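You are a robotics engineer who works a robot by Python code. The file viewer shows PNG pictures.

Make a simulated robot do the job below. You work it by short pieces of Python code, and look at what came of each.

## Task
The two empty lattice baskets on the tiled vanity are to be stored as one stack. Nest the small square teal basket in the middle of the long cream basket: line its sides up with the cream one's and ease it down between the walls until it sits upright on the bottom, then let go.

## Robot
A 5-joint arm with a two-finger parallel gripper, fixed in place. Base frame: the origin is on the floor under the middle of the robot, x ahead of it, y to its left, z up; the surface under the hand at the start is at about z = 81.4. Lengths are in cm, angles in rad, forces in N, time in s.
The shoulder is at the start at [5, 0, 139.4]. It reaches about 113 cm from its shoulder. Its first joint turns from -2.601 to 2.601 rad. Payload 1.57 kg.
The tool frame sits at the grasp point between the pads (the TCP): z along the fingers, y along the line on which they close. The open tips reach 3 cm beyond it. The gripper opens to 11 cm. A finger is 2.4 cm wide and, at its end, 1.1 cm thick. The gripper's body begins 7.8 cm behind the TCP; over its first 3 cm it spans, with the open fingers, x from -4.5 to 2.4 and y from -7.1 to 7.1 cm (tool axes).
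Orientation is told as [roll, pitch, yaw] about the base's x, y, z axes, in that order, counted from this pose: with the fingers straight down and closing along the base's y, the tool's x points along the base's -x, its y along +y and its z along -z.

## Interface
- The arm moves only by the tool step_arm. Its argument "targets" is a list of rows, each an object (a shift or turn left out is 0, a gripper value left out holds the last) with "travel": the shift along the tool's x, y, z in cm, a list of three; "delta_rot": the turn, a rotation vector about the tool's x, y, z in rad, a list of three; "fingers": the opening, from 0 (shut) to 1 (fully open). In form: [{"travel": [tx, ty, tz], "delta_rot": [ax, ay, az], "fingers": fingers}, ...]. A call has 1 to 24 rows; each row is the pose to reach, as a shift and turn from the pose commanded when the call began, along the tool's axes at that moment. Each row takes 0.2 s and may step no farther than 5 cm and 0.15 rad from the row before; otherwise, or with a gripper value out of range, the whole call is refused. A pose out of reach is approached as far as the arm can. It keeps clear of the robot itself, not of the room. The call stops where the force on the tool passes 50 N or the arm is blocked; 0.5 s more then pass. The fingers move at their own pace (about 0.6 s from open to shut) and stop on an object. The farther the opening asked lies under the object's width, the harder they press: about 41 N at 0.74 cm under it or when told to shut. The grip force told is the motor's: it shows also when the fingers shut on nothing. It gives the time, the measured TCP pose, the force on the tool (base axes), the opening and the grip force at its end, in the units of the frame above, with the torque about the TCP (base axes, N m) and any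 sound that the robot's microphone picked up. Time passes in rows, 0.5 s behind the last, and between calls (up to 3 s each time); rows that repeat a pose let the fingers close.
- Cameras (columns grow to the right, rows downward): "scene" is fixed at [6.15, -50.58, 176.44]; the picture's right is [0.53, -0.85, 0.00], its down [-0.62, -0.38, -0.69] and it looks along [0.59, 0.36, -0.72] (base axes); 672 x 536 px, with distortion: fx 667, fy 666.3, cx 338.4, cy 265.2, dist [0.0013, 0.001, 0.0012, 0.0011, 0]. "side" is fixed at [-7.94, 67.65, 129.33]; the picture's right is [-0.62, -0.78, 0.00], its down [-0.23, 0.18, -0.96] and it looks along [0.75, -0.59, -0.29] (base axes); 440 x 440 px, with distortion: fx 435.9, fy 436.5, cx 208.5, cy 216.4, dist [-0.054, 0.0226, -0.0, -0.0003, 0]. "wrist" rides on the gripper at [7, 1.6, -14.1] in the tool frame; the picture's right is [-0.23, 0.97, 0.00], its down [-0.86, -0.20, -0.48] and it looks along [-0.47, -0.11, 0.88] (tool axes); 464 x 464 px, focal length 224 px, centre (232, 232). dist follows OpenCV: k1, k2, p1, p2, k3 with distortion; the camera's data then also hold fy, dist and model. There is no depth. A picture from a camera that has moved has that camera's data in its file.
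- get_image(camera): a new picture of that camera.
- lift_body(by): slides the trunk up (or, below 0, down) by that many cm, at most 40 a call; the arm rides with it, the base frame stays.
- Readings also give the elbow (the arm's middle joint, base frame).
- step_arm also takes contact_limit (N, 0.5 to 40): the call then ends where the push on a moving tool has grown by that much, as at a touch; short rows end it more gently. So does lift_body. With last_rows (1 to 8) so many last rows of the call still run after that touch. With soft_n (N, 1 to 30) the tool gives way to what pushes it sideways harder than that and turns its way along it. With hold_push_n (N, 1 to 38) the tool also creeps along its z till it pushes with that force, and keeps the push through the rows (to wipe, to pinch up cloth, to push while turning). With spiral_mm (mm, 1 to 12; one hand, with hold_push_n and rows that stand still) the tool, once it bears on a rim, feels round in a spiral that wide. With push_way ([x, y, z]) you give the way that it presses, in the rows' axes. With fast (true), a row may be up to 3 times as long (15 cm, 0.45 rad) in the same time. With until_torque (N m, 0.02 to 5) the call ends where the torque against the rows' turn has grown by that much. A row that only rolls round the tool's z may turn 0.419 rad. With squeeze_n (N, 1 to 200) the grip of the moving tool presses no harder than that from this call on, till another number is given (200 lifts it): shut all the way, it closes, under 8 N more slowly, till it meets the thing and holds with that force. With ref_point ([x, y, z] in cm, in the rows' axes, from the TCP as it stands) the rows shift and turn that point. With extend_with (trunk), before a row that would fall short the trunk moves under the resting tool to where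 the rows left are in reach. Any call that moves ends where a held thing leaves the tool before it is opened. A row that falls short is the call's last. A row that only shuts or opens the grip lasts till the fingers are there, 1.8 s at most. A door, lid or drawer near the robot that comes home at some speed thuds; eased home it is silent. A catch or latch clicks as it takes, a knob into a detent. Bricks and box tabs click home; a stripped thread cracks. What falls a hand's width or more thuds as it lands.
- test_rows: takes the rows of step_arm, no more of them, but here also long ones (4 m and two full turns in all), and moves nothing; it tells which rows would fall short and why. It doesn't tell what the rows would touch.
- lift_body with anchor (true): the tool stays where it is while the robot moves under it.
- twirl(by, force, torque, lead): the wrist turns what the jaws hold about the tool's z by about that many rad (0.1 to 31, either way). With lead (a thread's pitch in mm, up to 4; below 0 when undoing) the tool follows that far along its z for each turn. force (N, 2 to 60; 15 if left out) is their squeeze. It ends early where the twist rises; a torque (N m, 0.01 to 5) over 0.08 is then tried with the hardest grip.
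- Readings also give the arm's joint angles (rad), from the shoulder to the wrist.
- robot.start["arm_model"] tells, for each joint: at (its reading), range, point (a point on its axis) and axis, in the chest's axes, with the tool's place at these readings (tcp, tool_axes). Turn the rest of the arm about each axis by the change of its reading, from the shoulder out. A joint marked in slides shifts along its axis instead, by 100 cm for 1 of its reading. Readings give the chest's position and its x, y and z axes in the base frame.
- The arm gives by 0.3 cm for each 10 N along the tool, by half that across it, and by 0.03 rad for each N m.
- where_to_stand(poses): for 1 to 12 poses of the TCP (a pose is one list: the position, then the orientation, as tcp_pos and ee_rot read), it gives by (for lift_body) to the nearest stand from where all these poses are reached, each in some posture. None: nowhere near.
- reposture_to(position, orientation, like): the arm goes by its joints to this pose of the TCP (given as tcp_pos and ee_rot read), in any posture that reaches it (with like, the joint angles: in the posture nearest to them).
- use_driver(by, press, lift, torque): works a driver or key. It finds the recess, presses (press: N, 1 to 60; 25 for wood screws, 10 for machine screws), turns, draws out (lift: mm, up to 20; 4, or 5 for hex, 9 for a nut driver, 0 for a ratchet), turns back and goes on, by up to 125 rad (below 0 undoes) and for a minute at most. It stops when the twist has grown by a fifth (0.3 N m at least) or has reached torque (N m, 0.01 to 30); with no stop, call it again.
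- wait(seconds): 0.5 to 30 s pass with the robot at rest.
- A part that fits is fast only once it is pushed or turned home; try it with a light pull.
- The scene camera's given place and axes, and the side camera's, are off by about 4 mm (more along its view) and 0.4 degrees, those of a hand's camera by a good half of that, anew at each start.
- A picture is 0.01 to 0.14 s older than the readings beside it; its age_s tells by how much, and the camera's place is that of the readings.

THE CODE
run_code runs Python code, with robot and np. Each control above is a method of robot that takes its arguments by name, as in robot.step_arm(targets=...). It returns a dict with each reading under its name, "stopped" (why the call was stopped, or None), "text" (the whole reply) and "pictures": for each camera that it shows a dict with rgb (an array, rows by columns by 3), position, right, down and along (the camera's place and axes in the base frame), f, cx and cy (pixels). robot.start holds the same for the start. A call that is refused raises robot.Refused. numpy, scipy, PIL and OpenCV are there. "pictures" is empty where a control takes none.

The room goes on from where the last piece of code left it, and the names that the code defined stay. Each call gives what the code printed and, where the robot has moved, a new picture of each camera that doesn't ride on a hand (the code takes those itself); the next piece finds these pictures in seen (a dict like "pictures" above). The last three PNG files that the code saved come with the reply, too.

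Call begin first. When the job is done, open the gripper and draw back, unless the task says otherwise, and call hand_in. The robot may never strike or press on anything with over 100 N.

Request:
begin()

```text
The code runs in /workdir/runs/start0.
time: 0.0
tcp_pos: [75.49, 31.35, 115.51]
ee_rot: [-0.001, 0.001, -0.001]
force: [-0.5, 0.1, 0.3]
torque: [-0.01, -0.01, -0.01]
gripper_width: 11.01
gripper_force: 0.0
joint angles: [-0.419, 0.0, 0.0, 0.251, 0.0, -1.571, 0.419]
elbow: [66.18, 27.23, 139.35]
trunk travel left (down, up): [-88.9, 8.1]
chest position: [-0.01, -0.02, 139.41]
chest axes: [[1.0, -0.0002, -0.0001], [0.0002, 1.0, 0.0], [0.0001, 0.0, 1.0]]
at 0 s; pictures: scene, side
```

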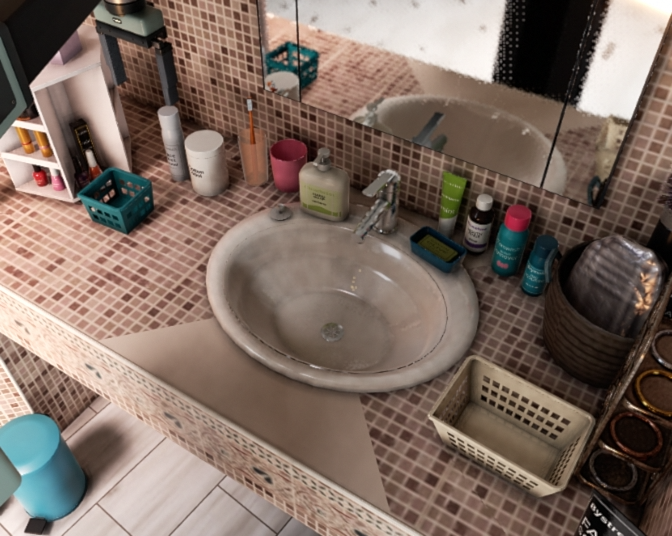

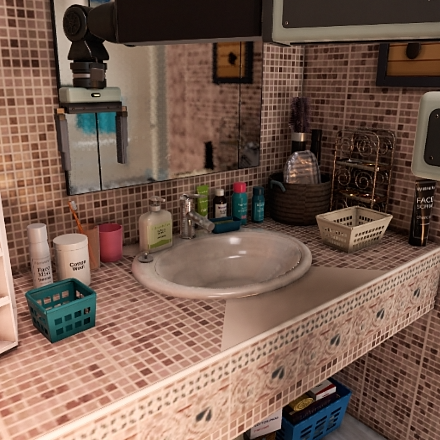

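```python
import numpy as np, cv2
from PIL import Image
print({k:v for k,v in robot.start.items() if k not in('pictures','text')})
for k,p in robot.start['pictures'].items():
    print(k,{a:b for a,b in p.items() if a!='rgb'})
r=robot.get_image(camera='wrist')
print(r['text'])
p=r['pictures']['wrist']; print({a:b for a,b in p.items() if a!='rgb'})
Image.fromarray(p['rgb']).resize((928,928),Image.LANCZOS).save('w.png')
s=robot.start['pictures']['scene']['rgb']
Image.fromarray(s).resize((1344,1072),Image.LANCZOS).save('s.png')
s=robot.start['pictures']['side']['rgb']
Image.fromarray(s).resize((1320,1320),Image.LANCZOS).save('s2.png')
```

```text
{'stopped': None, 'time': 0.0, 'tcp_pos': [75.49, 31.35, 115.51], 'ee_rot': [-0.001, 0.001, -0.001], 'force': [-0.5, 0.1, 0.3], 'torque': [-0.01, -0.01, -0.01], 'gripper_width': 11.01, 'gripper_force': 0.0, 'joint angles': [-0.419, 0.0, 0.0, 0.251, 0.0, -1.571, 0.419], 'elbow': [66.18, 27.23, 139.35], 'trunk travel left (down, up)': [-88.9, 8.1], 'chest position': [-0.01, -0.02, 139.41], 'chest axes': [[1.0, -0.0002, -0.0001], [0.0002, 1.0, 0.0], [0.0001, 0.0, 1.0]], 'arm_model': {'at': [-0.4187, 0.00017, 0.0, 0.25063, 0.0, -1.5708, 0.41888], 'range': [[-2.56563, 2.56563], [0.0, 0.0], [0.0, 0.0], [0.0, 0.38397], [-2.86234, 2.86234], [-2.00713, 2.00713], [-3.00197, 3.00197]], 'point': [[4.99, -0.01, -10.98], [4.99, -0.01, 0.02], [41.53, 16.26, 0.02], [66.25, 27.26, 0.02], [66.25, 27.26, 0.02], [75.39, 31.33, 0.02], [75.39, 31.33, -6.48]], 'axis': [[0.0001, 0.0, -1.0], [0.0, 0.0, 0.0], [0.0, 0.0, 0.0], [0.9136, 0.4066, 0.0001], [0.9136, 0.4066, 0.0001], [0.4066, -0.9136, 0.0], [0.0001, 0.0, -1.0]], 'slides': [False, False, False, True, False, False, False], 'tcp': [75.39, 31.33, -23.78], 'tool_axes': [[-1.0, 0.0002, -0.0001], [0.0002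, 1.0, 0.0], [0.0001, 0.0, -1.0]]}}
scene {'position': array([  6.15, -50.58, 176.44]), 'right': array([ 0.5259, -0.8506,  0.    ]), 'down': array([-0.6157, -0.3806, -0.69  ]), 'along': array([ 0.5869,  0.3628, -0.7239]), 'f': 667.0, 'cx': 338.4, 'cy': 265.2, 'fy': 666.3, 'dist': array([0.0013, 0.001 , 0.0012, 0.0011, 0.    ]), 'model': 'radial', 'age_s': 0.047}
wrist {'position': array([ 68.31,  32.85, 129.72]), 'right': array([2.287e-01, 9.734e-01, 6.000e-04]), 'down': array([ 0.8539, -0.2009,  0.4802]), 'along': array([ 0.4675, -0.1093, -0.8772]), 'f': 223.8, 'cx': 232.0, 'cy': 232.0, 'age_s': 0.032}
side {'position': array([ -7.94,  67.65, 129.33]), 'right': array([-0.6197, -0.7848,  0.    ]), 'down': array([-0.2286,  0.1805, -0.9566]), 'along': array([ 0.7508, -0.5928, -0.2913]), 'f': 435.9, 'cx': 208.5, 'cy': 216.4, 'fy': 436.5, 'dist': array([-0.054 ,  0.0226, -0.    , -0.0003,  0.    ]), 'model': 'radial', 'age_s': 0.056}
taken
{'position': array([ 68.31,  32.85, 129.72]), 'right': array([2.287e-01, 9.734e-01, 6.000e-04]), 'down': array([ 0.8539, -0.2009,  0.4802]), 'along': array([ 0.4675, -0.1093, -0.8772]), 'f': 223.8, 'cx': 232.0, 'cy': 232.0, 'age_s': 0.032}
at 0 s; pictures: w.png, s.png, s2.png
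```

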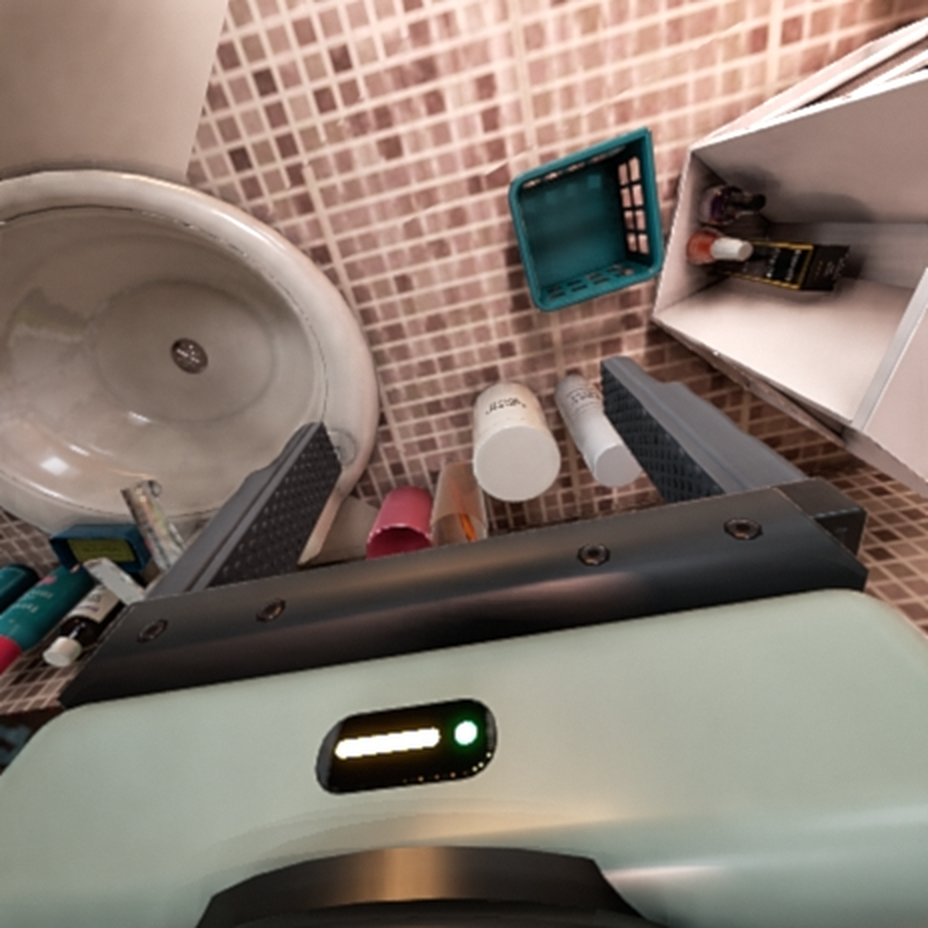

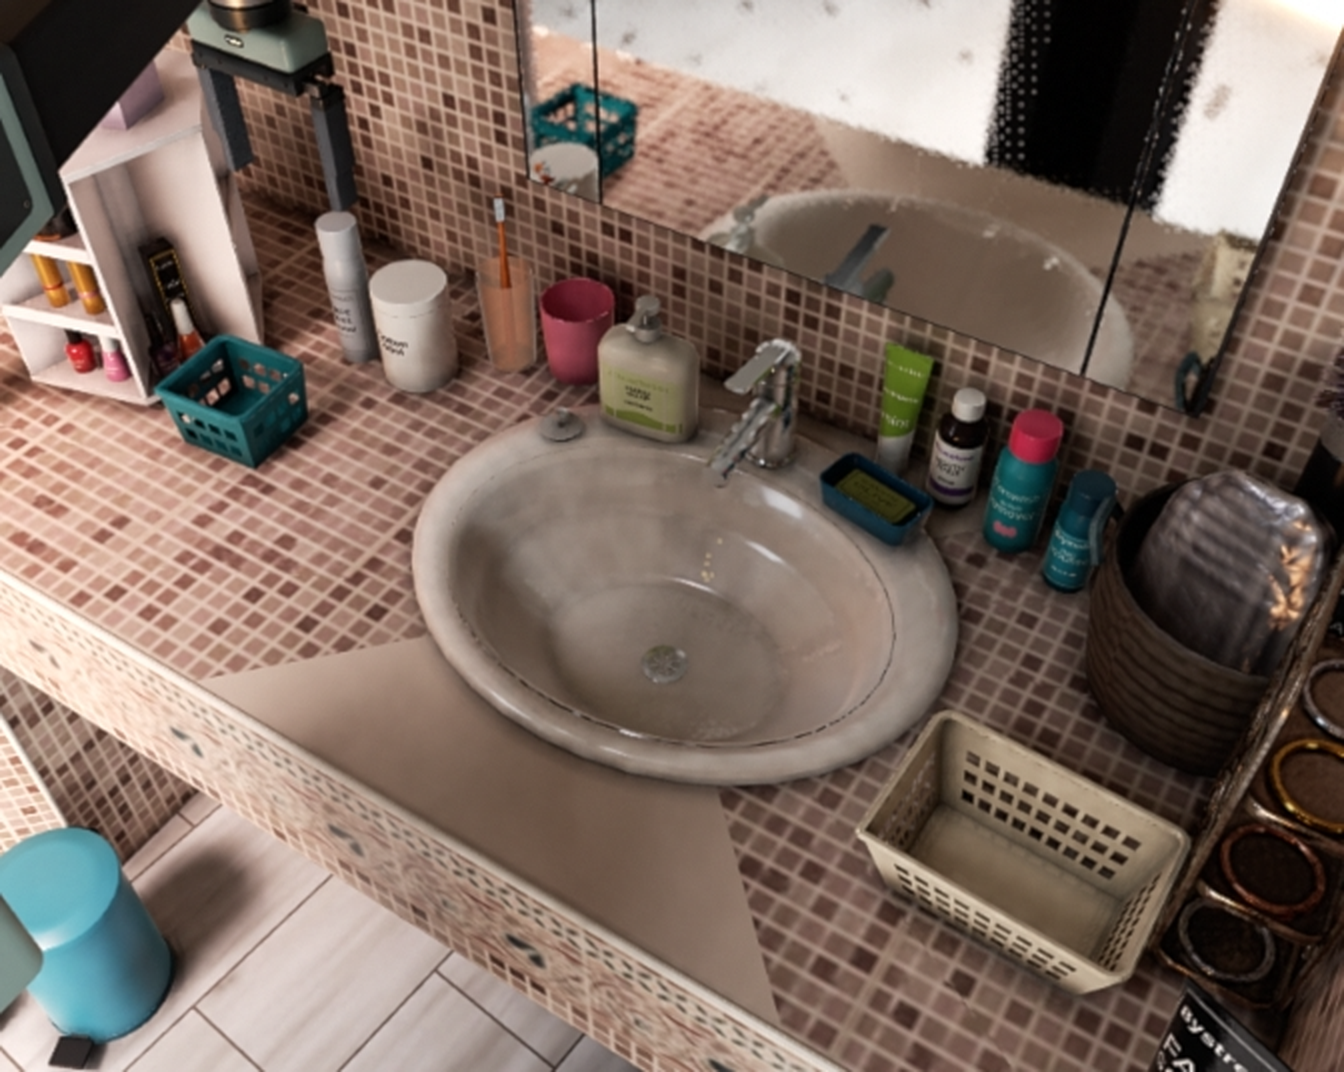

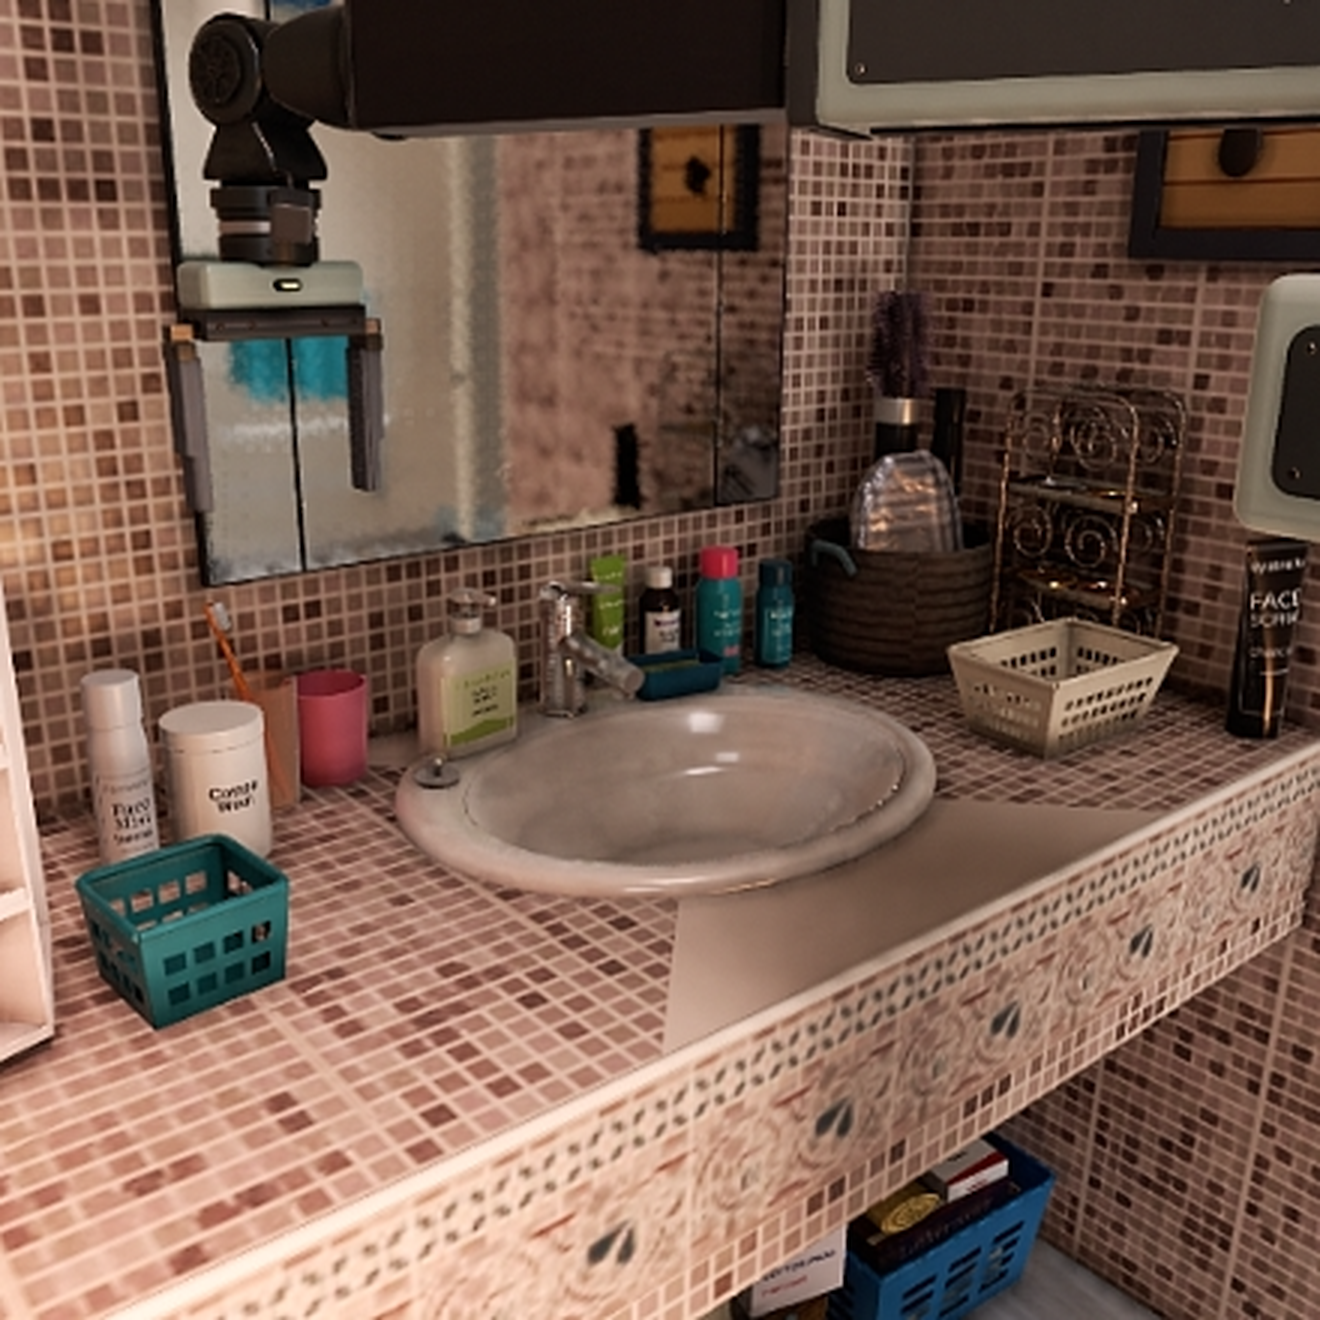

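```python
from scipy.spatial.transform import Rotation as Rot
from scipy.optimize import least_squares
from PIL import ImageDraw
P0=dict(robot.start['pictures']); P0['wrist']=p
def camK(c):
    K=np.array([[c['f'],0,c['cx']],[0,c.get('fy',c['f']),c['cy']],[0,0,1.]])
    d=np.array(c.get('dist',np.zeros(5)),float)
    return K,d
def camR(c): return np.array([c['right'],c['down'],c['along']],float)
def ray(c,uv):
    K,d=camK(c)
    x=cv2.undistortPoints(np.array([[uv]],float),K,d)[0,0]
    v=camR(c).T@np.array([x[0],x[1],1]); return v/np.linalg.norm(v)
def proj(c,X):
    X=np.atleast_2d(np.array(X,float)); K,d=camK(c)
    Y=(X-np.array(c['position']))@camR(c).T
    return cv2.projectPoints(Y.reshape(-1,1,3),np.zeros(3),np.zeros(3),K,d)[0].reshape(-1,2)
def onz(c,uv,z):
    v=ray(c,uv); o=np.array(c['position']); return o+v*(z-o[2])/v[2]
def tri(obs):
    A=np.zeros((3,3));b=np.zeros(3)
    for c,uv in obs:
        v=ray(c,uv);M=np.eye(3)-np.outer(v,v);A+=M;b+=M@np.array(c['position'])
    X=np.linalg.solve(A,b)
    return X,[np.round(proj(c,X)[0]-uv,1) for c,uv in obs]
def crop(c,box,s,name=None,pts=None,lines=None,gain=1):
    x0,y0,x1,y1=box
    a=np.clip(255*(c['rgb']/255.)**(1/gain),0,255).astype(np.uint8)
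    im=Image.fromarray(a).crop(box).resize(((x1-x0)*s,(y1-y0)*s),Image.BICUBIC)
    d=ImageDraw.Draw(im)
    for x in range((x0//10+1)*10,x1,10):
        d.line([((x-x0+.5)*s,0),((x-x0+.5)*s,8)],fill='yellow'); d.text(((x-x0+.5)*s+2,8),str(x),fill='yellow')
    for y in range((y0//10+1)*10,y1,10):
        d.line([(0,(y-y0+.5)*s),(8,(y-y0+.5)*s)],fill='yellow'); d.text((10,(y-y0+.5)*s-5),str(y),fill='yellow')
    if lines is not None:
        for L in lines:
            q=proj(c,L); d.line([((u-x0+.5)*s,(v-y0+.5)*s) for u,v in q],fill='red',width=1)
    if pts is not None:
        for u,v in proj(c,pts):
            u=(u-x0+.5)*s;v=(v-y0+.5)*s; d.ellipse([u-3,v-3,u+3,v+3],outline='red')
    if name: im.save(name)
    return im
crop(P0['scene'],(65,155,165,245),9,'a.png',gain=1.3)
crop(P0['side'],(15,265,110,350),9,'b.png',gain=1.3)
crop(P0['wrist'],(245,55,345,165),9,'c.png',gain=1.3)
```

```text
at 0 s; pictures: a.png, b.png, c.png
```

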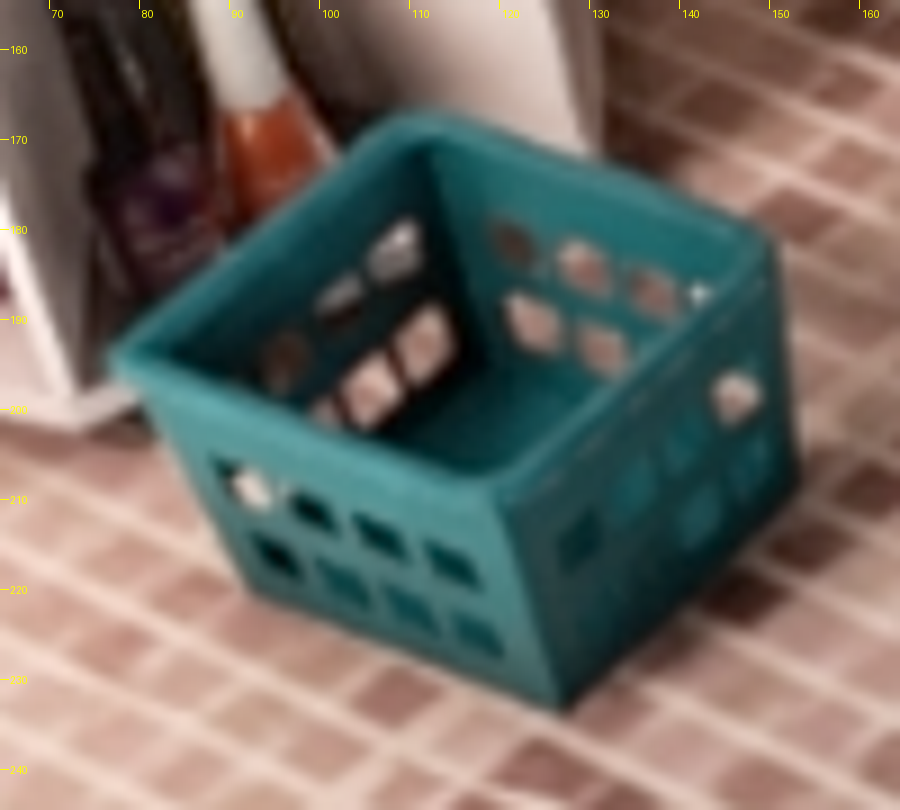

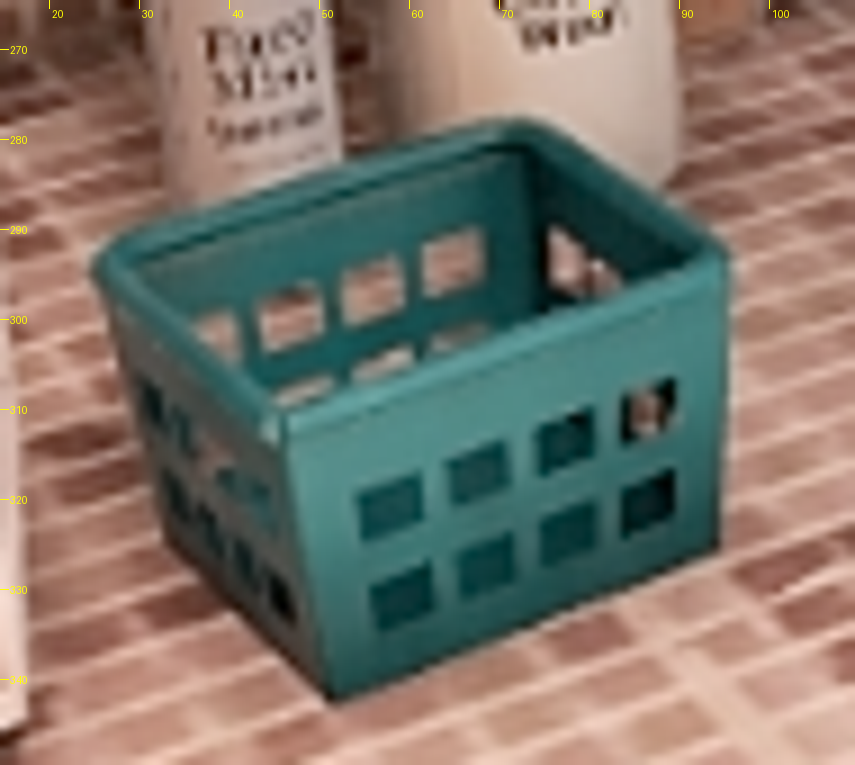

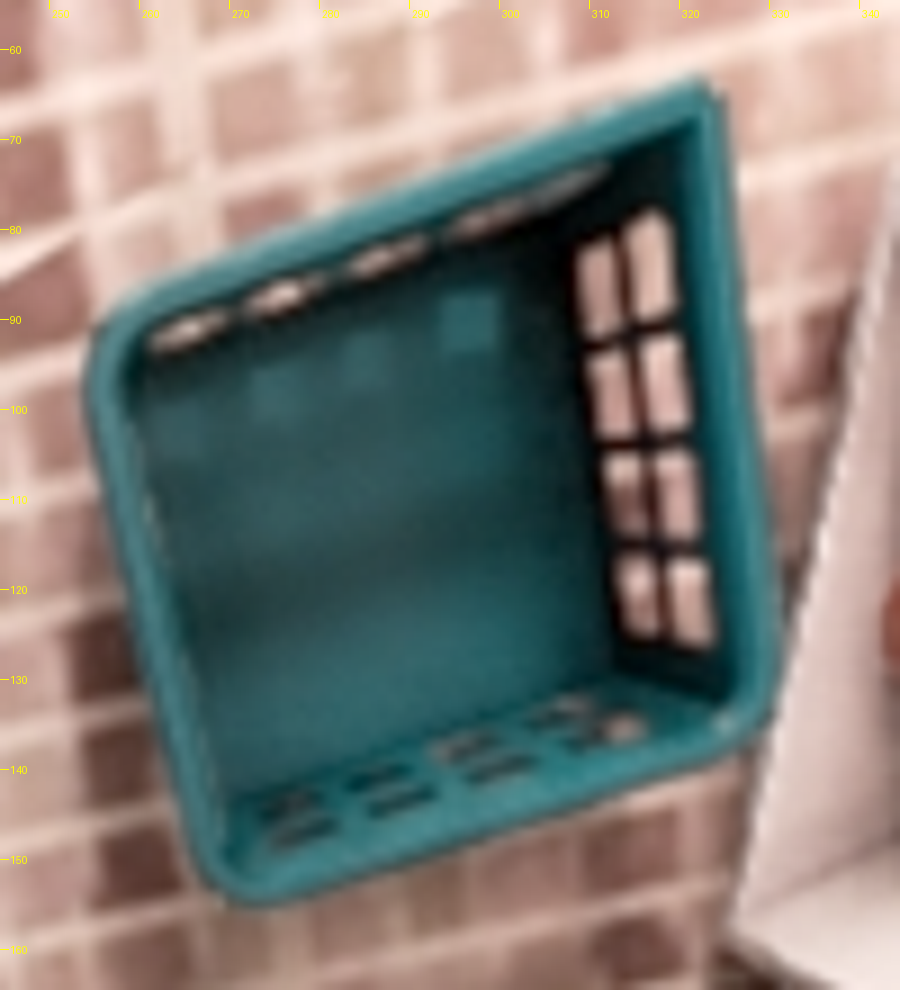

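```python
crop(P0['scene'],(415,340,615,510),6,'a.png',gain=1.2)
crop(P0['side'],(305,195,405,260),10,'b.png',gain=1.2)
```

```text
at 0 s; pictures: a.png, b.png
```

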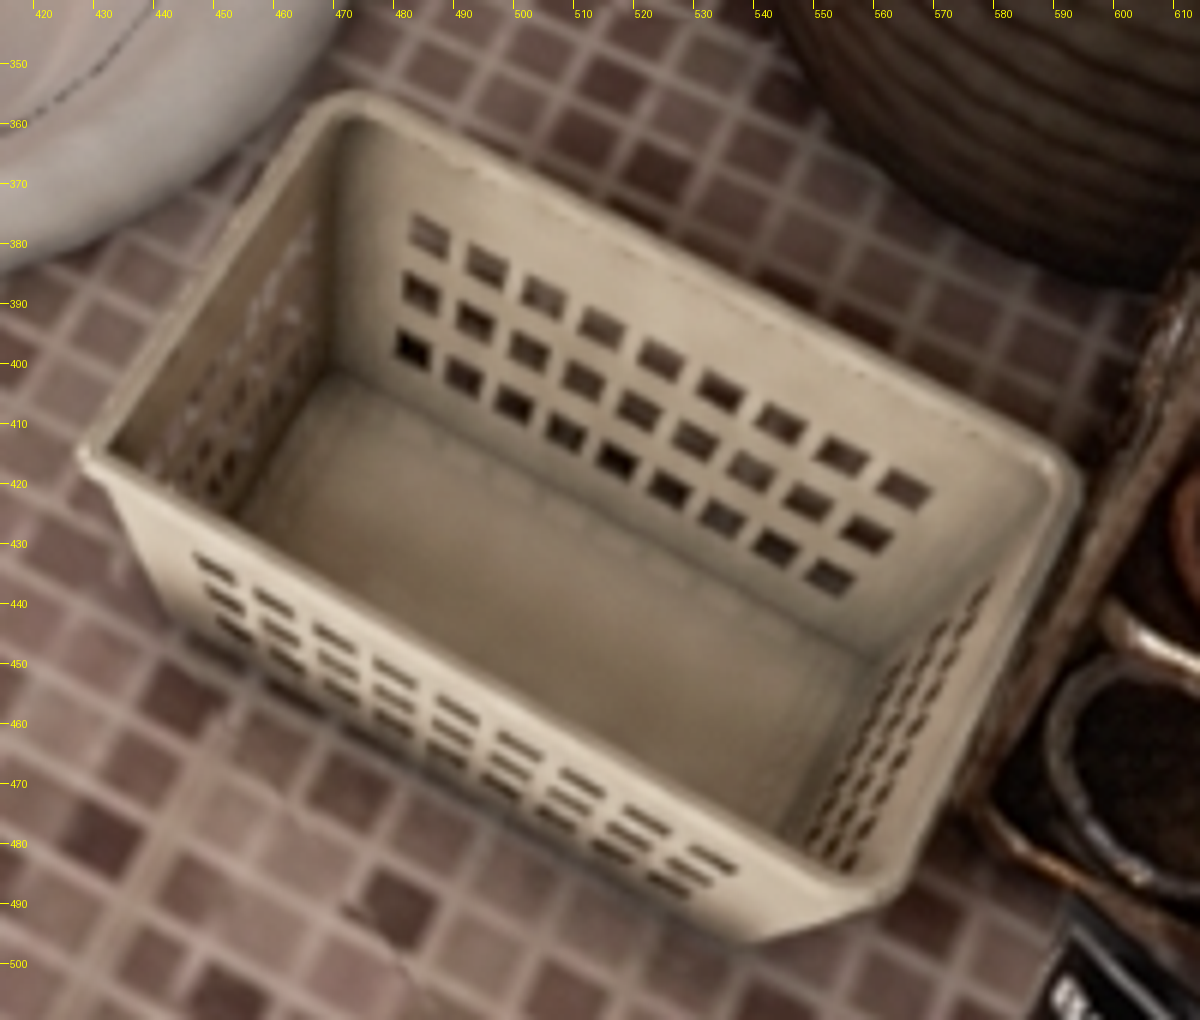

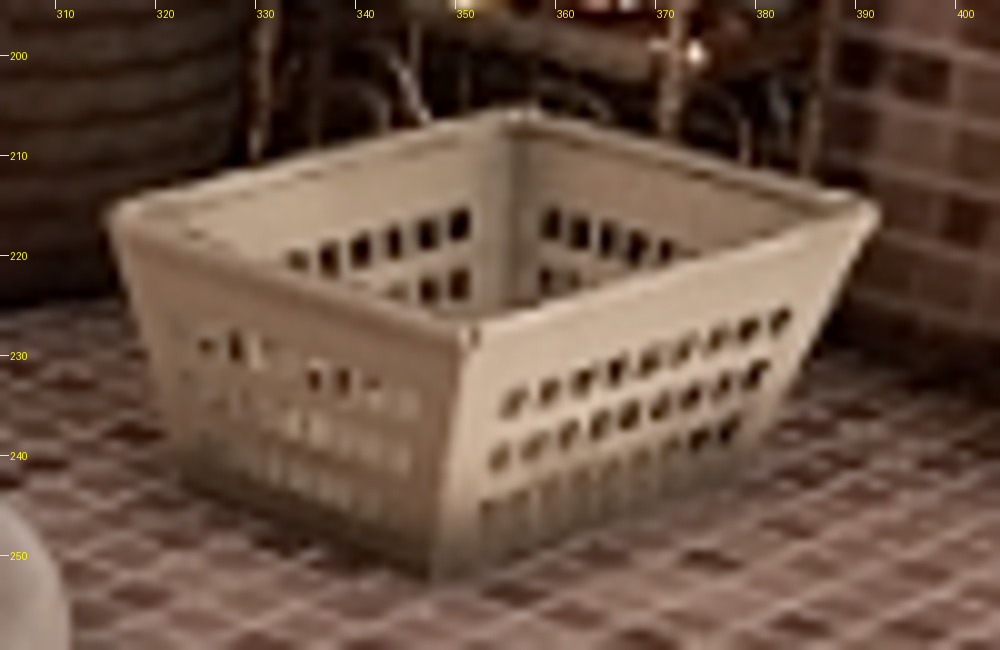

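```python
sc,sd,wr=P0['scene'],P0['side'],P0['wrist']
np.set_printoptions(precision=2,suppress=True)
T=[[(78,194),(45.5,311),(322.5,65.5)],[(119,208),(93.5,292),(256.5,91)],[(149,181),(72,279),(269.5,153)],[(111,168.5),(26.5,293.5),(328,134)]]
for t in T: print(tri(list(zip([sc,sd,wr],t))))
print('bottom', onz(sc,(127,233.5),81.4),onz(sc,(92.5,220.5),81.4),onz(sc,(153.5,207),81.4))
print(onz(sd,(52,342.5),81.4),onz(sd,(94.5,325.5),81.4),onz(sd,(33,325),81.4))
print(tri([(sc,(127,233.5)),(sd,(94.5,325.5))]),tri([(sc,(92.5,220.5)),(sd,(52,342.5))]))
C=[[(429,415),(351.5,227)],[(561,489),(391.5,215)],[(593,417),(356,205.5)],[(471,355),(316,215.5)]]
for t in C: print(tri(list(zip([sc,sd],t))))
print(tri([(sc,(443,442)),(sd,(348.5,253))]),tri([(sc,(539,496)),(sd,(379,241))]))
```

```text
(array([65.79, 47.22, 89.82]), [array([1.2, 0.5]), array([ 0.8, -0.1]), array([ 2.4, -1.4])])
(array([66.84, 37.22, 90.11]), [array([ 0.2, -0.2]), array([1.2, 0.1]), array([1.4, 0.1])])
(array([76.15, 37.97, 89.84]), [array([0.6, 0.7]), array([ 1.1, -0.5]), array([ 2.2, -0.2])])
(array([75.34, 47.79, 89.67]), [array([1. , 0.3]), array([ 0.9, -0. ]), array([ 2.1, -0.8])])
bottom [67.97 38.94 81.4 ] [67.07 47.96 81.4 ] [77.03 39.97 81.4 ]
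[68.41 46.19 81.4 ] [69.22 36.94 81.4 ] [77.26 47.11 81.4 ]
(array([67.16, 37.76, 82.67]), [array([ 0., -0.]), array([0., 0.])]) (array([66.34, 46.74, 82.63]), [array([ 0. , -0.2]), array([0.2, 0.2])])
(array([ 57.01, -34.71,  91.17]), [array([ 0.3, -2.5]), array([1.1, 0.9])])
(array([ 56.28, -54.74,  91.08]), [array([ 0.3, -3.2]), array([1.2, 0.8])])
(array([ 69.18, -55.09,  91.23]), [array([ 0.2, -2.4]), array([0.8, 0.7])])
(array([ 70.05, -35.54,  91.24]), [array([ 0.2, -2.3]), array([0.9, 0.8])])
(array([ 58.86, -37.15,  82.36]), [array([ 0.2, -1.2]), array([0.5, 0.4])]) (array([ 58.38, -52.82,  82.54]), [array([ 0.3, -2.1]), array([0.8, 0.6])])
at 0 s; pictures: none, as the robot has not moved
```

```python
crop(sc,(0,0,180,220),5,'a.png')
crop(wr,(300,0,464,270),4,'b.png')
print(tri([(sc,(73,201)),(wr,(346,75)),(sd,(17,345))]))
print(tri([(sc,(131,172)),(wr,(327,158))]))
for z in (110,100,92,88):
    print(z, robot.where_to_stand(poses=[[71,42.5,z,0,0,0.08]])['text'])
    print(z, robot.where_to_stand(poses=[[63,-45,z,0,0,0.0]])['text'])
print(robot.test_rows(targets=[{'travel':[5,5,5]},{'travel':[5,5,10]},{'travel':[5,5,25]}])['text'])
```

```text
(array([67.55, 52.83, 84.05]), [array([1.3, 0.7]), array([ 0.8, -1.6]), array([-0.8, -0.6])])
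(array([80.55, 48.89, 84.82]), [array([-0. ,  0.1]), array([-0.1,  0. ])])
110 by: None
110 by: None
100 by: None
100 by: None
92 by: None
92 by: None
88 by: None
88 by: None
would fall short: row 1, 2, 3 (row 1: the arm can't take that pose from this posture; short by 8.5 cm and 0.0 rad; the last pose is in reach with the trunk moved by -25.0 cm; with extend_with the robot looks for a place from which the rows are in reach)
at 0 s; pictures: scene, side, a.png, b.png
```

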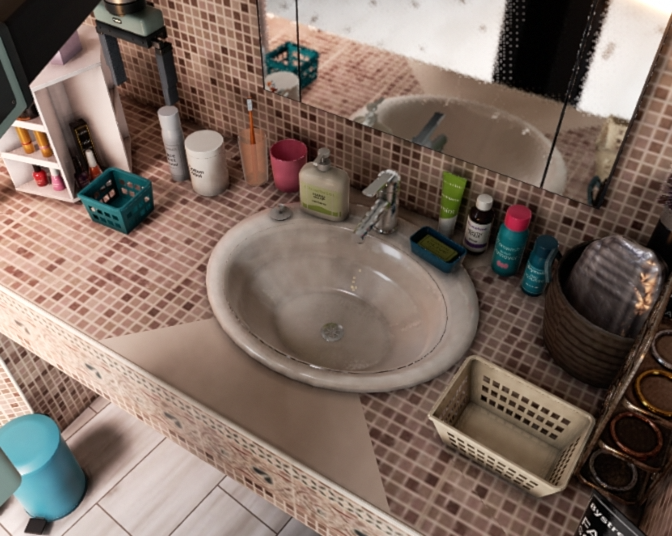

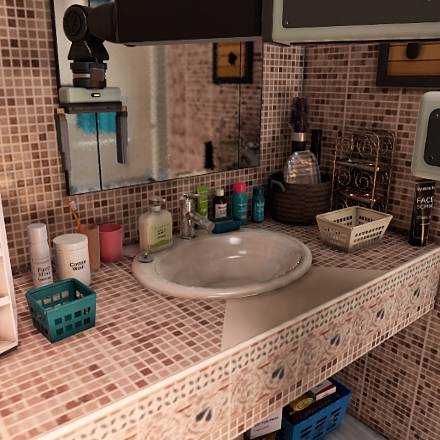

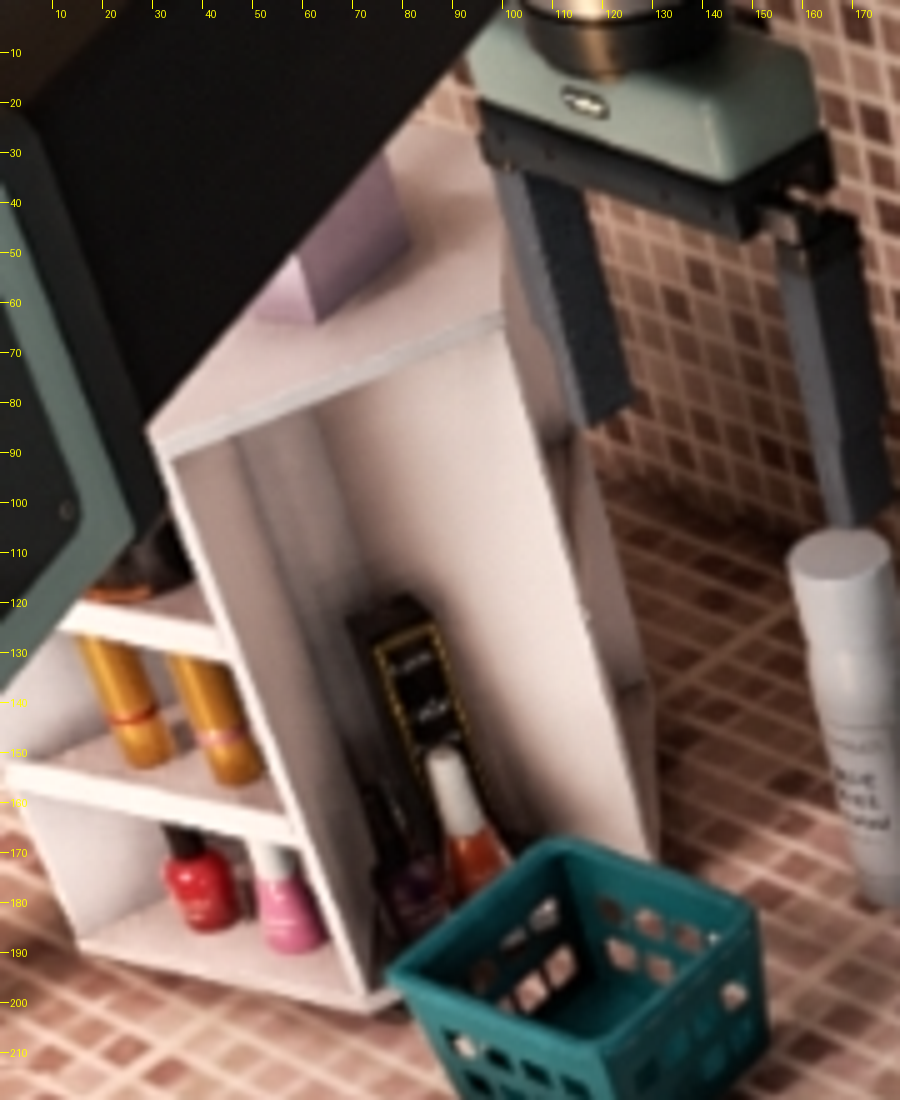

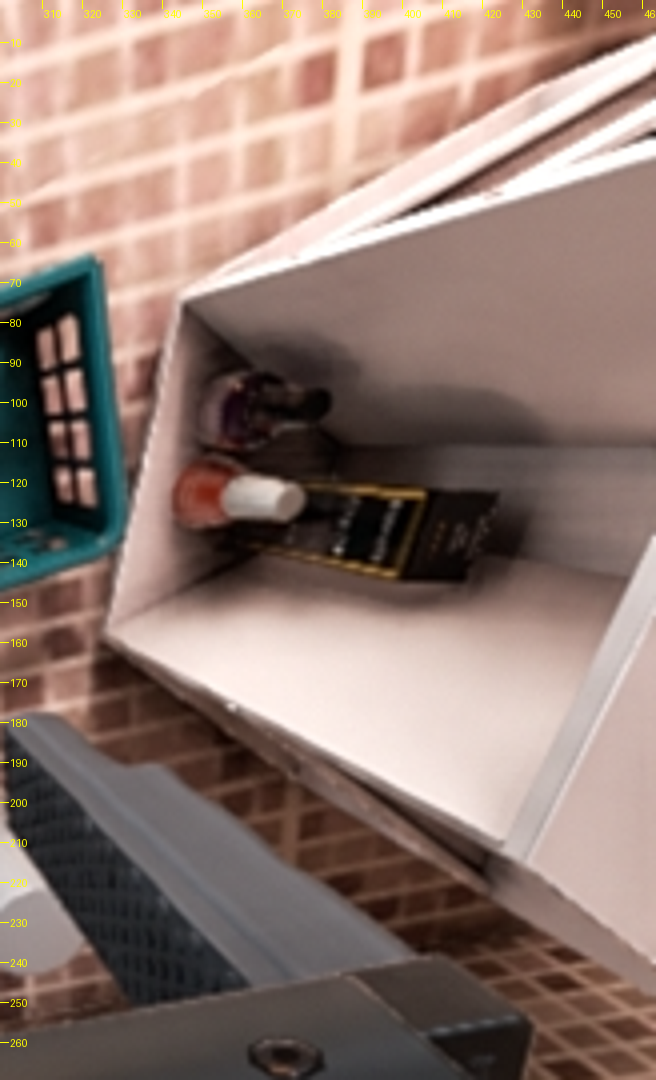

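```python
print(tri([(sc,(100,63)),(wr,(431,214))]))
print(onz(sc,(30,85),110))
for t in ([5,5,0],[0,0,0.5],[0,0,1],[0,0,2],[0,0,3],[0,0,-3],[0,0,5],[12.5,-76,0]):
    print(t,robot.test_rows(targets=[{'travel':t}])['text'])
for a in (1.57,-1.57):
    print(a,robot.test_rows(targets=[{'travel':[4.5,11,0],'delta_rot':[0,0,a]}])['text'])
# neighbours
print('mist top',tri([(sc,(168,110)),(sd,(37,226)),(wr,(309,232))]))
print('cotton top',tri([(sc,(204,141)),(sd,(70,239)),(wr,(258,231))]))
print('scrub base',onz(sd,(418,243),82))
```

```text
(array([ 80.19,  48.25, 111.53]), [array([ 0.5, -0.1]), array([ 0.7, -0.9])])
[ 69.3   55.86 110.  ]
[5, 5, 0] every row is in reach
[0, 0, 0.5] would fall short: row 1 (row 1: the arm can't take that pose from this posture; short by 0.5 cm and 0.0 rad; no clear posture reaches the last pose from here; with extend_with the robot looks for a place from which the rows are in reach)
[0, 0, 1] would fall short: row 1 (row 1: the arm can't take that pose from this posture; short by 1.0 cm and 0.0 rad; no clear posture reaches the last pose from here; with extend_with the robot looks for a place from which the rows are in reach)
[0, 0, 2] would fall short: row 1 (row 1: the arm can't take that pose from this posture; short by 2.0 cm and 0.0 rad; no clear posture reaches the last pose from here; with extend_with the robot looks for a place from which the rows are in reach)
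[0, 0, 3] would fall short: row 1 (row 1: the arm can't take that pose from this posture; short by 3.0 cm and 0.0 rad; no clear posture reaches the last pose from here; with extend_with the robot looks for a place from which the rows are in reach)
[0, 0, -3] would fall short: row 1 (row 1: the arm can't take that pose from this posture; short by 3.0 cm and 0.0 rad; no clear posture reaches the last pose from here; with extend_with the robot looks for a place from which the rows are in reach)
[0, 0, 5] would fall short: row 1 (row 1: the arm can't take that pose from this posture; short by 4.9 cm and 0.0 rad; the last pose is in reach with the trunk moved by -5.0 cm; with extend_with the robot looks for a place from which the rows are in reach)
[12.5, -76, 0] would fall short: row 1 (row 1: the arm can't take that pose from this posture; short by 2.4 cm and 0.0 rad; another posture of the arm reaches the last pose; with extend_with the robot looks for a place from which the rows are in reach)
1.57 every row is in reach
-1.57 every row is in reach
mist top (array([87.46, 40.83, 99.32]), [array([-0.1,  1.2]), array([ 0.4, -0.4]), array([1.2, 1. ])])
cotton top (array([88.41, 33.18, 94.13]), [array([-0.5,  0.3]), array([1. , 0.3]), array([1., 1.])])
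scrub base [ 50.86 -62.53  82.  ]
at 0 s; pictures: scene, side
```

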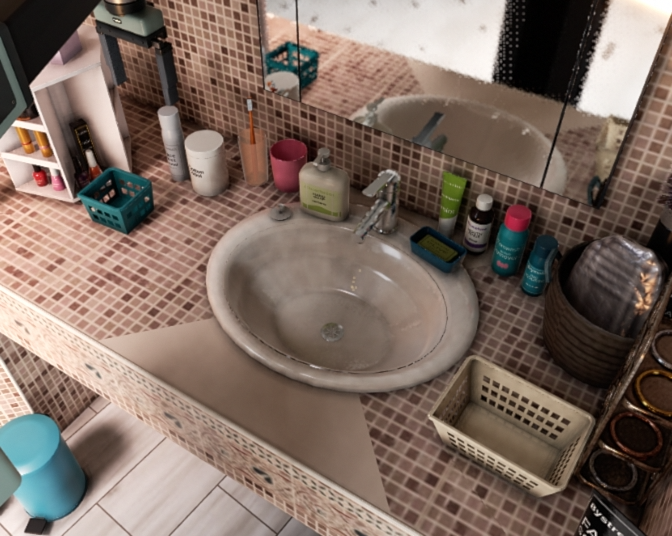

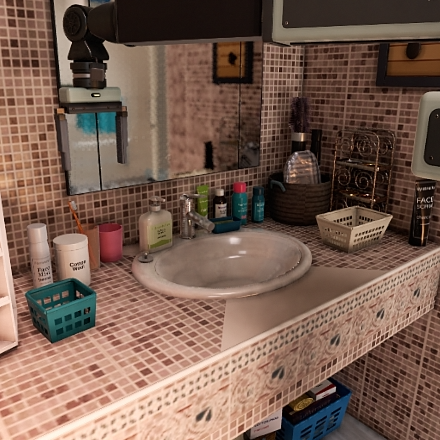

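```python
R0=np.diag([-1.,1,-1])
def Rtool(e): return Rot.from_euler('xyz',e).as_matrix()@R0
S=robot.start
def show(r):
    print({k:r.get(k) for k in ('stopped','tcp_pos','ee_rot','force','torque','gripper_width','gripper_force','joint angles')})
    for l in r['text'].split('\n'):
        if 'sound' in l.lower() or 'heard' in l.lower() or 'short' in l.lower(): print('  !!',l)
def rows_to(x,y,yaw,step=3.0,astep=0.1,polar=False,fingers=None):
    p0=np.array(S['tcp_pos']); y0=S['ee_rot'][2]; R=Rtool([0,0,y0])
    sh=np.array([5.,0])
    a0=p0[:2]-sh; a1=np.array([x,y])-sh
    r0,r1=np.linalg.norm(a0),np.linalg.norm(a1); t0,t1=np.arctan2(a0[1],a0[0]),np.arctan2(a1[1],a1[0])
    L=np.hypot(r1-r0,max(r0,r1)*(t1-t0)) if polar else np.linalg.norm(a1-a0)
    n=int(max(1,np.ceil(L/step*1.3),np.ceil(abs(yaw-y0)/astep*1.3)))
    n=min(n,23)
    rows=[]
    for i in range(1,n+1):
        u=i/n; s=0.6*(u*u*(3-2*u))+0.4*u
        if polar:
            rr=r0+(r1-r0)*s; tt=t0+(t1-t0)*s; q=rr*np.array([np.cos(tt),np.sin(tt)])
        else: q=a0+(a1-a0)*s
        d=np.r_[q-a0,0]
        row={'travel':[float(v) for v in R.T@d],'delta_rot':[0,0,float(-(yaw-y0)*s)]}
        if fingers is not None: row['fingers']=fingers
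        rows.append(row)
    rows.append(dict(rows[-1]))
    return rows
def go(x,y,yaw,step=3.0,astep=0.1,polar=False,fingers=None,**kw):
    global S
    rows=rows_to(x,y,yaw,step,astep,polar,fingers)
    t=robot.test_rows(targets=rows)['text']
    if 'every row' not in t:
        print('TEST:',t); raise RuntimeError(t)
    S=robot.step_arm(targets=rows,**kw); show(S); return S
def lift(by,**kw):
    global S
    S=robot.lift_body(by=float(by),**kw); show(S); return S
W={}
def wpic(name,save=True,s=2):
    c=robot.get_image(camera='wrist')['pictures']['wrist']; c=dict(c); c['tcp']=np.array(S['tcp_pos']); c['rot']=np.array(S['ee_rot']); W[name]=c
    if save: Image.fromarray(c['rgb']).resize((464*s,464*s),Image.BICUBIC).save(name+'.png')
    return c
go(76,-5,0,polar=True,contact_limit=None) if False else go(76,-5,0,polar=True)
go(65,-43,0,polar=True)
wpic('c1')
```

```text
{'stopped': None, 'tcp_pos': [75.79, -5.04, 115.6], 'ee_rot': [0.001, 0.001, -0.001], 'force': [-0.6, 0.3, -0.3], 'torque': [0.03, 0.0, -0.03], 'gripper_width': 11.01, 'gripper_force': 0.1, 'joint angles': [0.072, 0.0, 0.0, 0.19, 0.002, -1.571, -0.072]}
{'stopped': None, 'tcp_pos': [65.14, -43.02, 115.56], 'ee_rot': [-0.001, 0.001, -0.001], 'force': [1.5, 0.3, 0.1], 'torque': [0.0, -0.01, 0.0], 'gripper_width': 11.01, 'gripper_force': 0.0, 'joint angles': [0.621, 0.0, 0.0, 0.22, 0.0, -1.571, -0.621]}
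at 8 s; pictures: scene, side, c1.png
```

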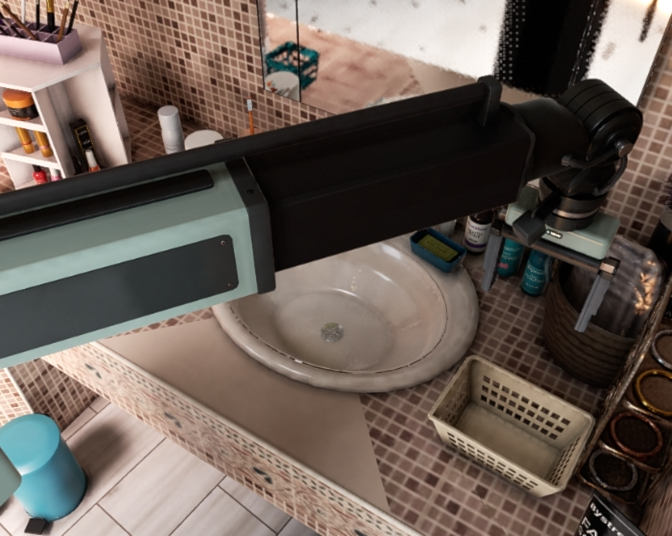

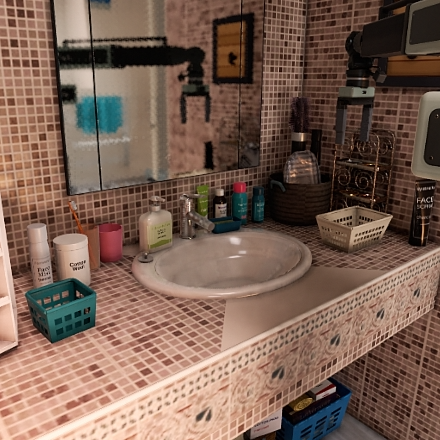

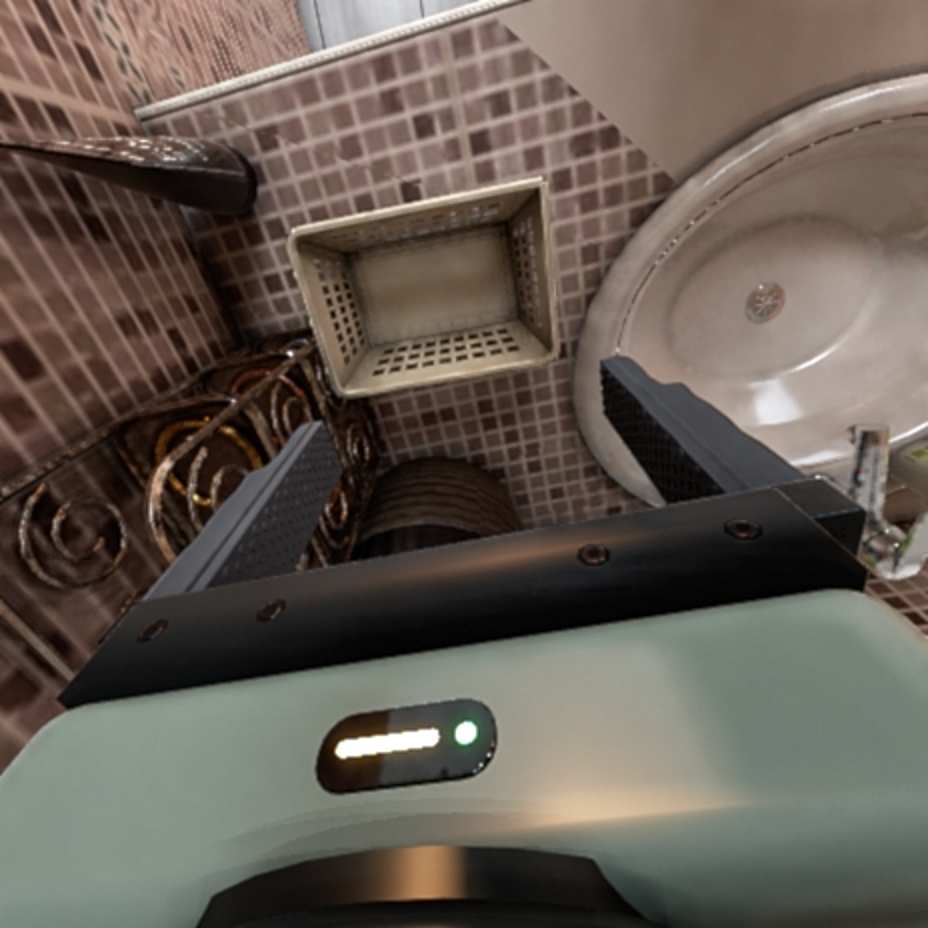

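```python
go(63.2,-45,0)
wpic('c2',save=False)
lift(-8,contact_limit=8)
wpic('c3',save=False)
lift(-8,contact_limit=8)
c=wpic('c4')
crop(c,(60,40,360,270),4,'a.png',gain=1.2)
```

```text
{'stopped': None, 'tcp_pos': [63.17, -45.0, 115.56], 'ee_rot': [0.001, -0.001, -0.001], 'force': [0.4, 0.1, -0.4], 'torque': [0.02, 0.0, -0.02], 'gripper_width': 11.01, 'gripper_force': 0.0, 'joint angles': [0.658, 0.0, 0.0, 0.216, 0.002, -1.571, -0.658]}
{'stopped': None, 'tcp_pos': [63.31, -45.06, 107.51], 'ee_rot': [-0.001, 0.001, -0.001], 'force': [0.5, 1.0, -0.5], 'torque': [0.0, 0.02, 0.01], 'gripper_width': 11.01, 'gripper_force': 0.0, 'joint angles': [0.656, 0.0, 0.0, 0.216, 0.0, -1.571, -0.656]}
{'stopped': None, 'tcp_pos': [63.34, -44.85, 99.53], 'ee_rot': [-0.001, 0.001, -0.001], 'force': [1.2, 0.5, 1.1], 'torque': [0.01, 0.03, 0.0], 'gripper_width': 11.01, 'gripper_force': 0.1, 'joint angles': [0.656, 0.0, 0.0, 0.216, 0.0, -1.571, -0.656]}
at 20 s; pictures: scene, side, c4.png, a.png
```

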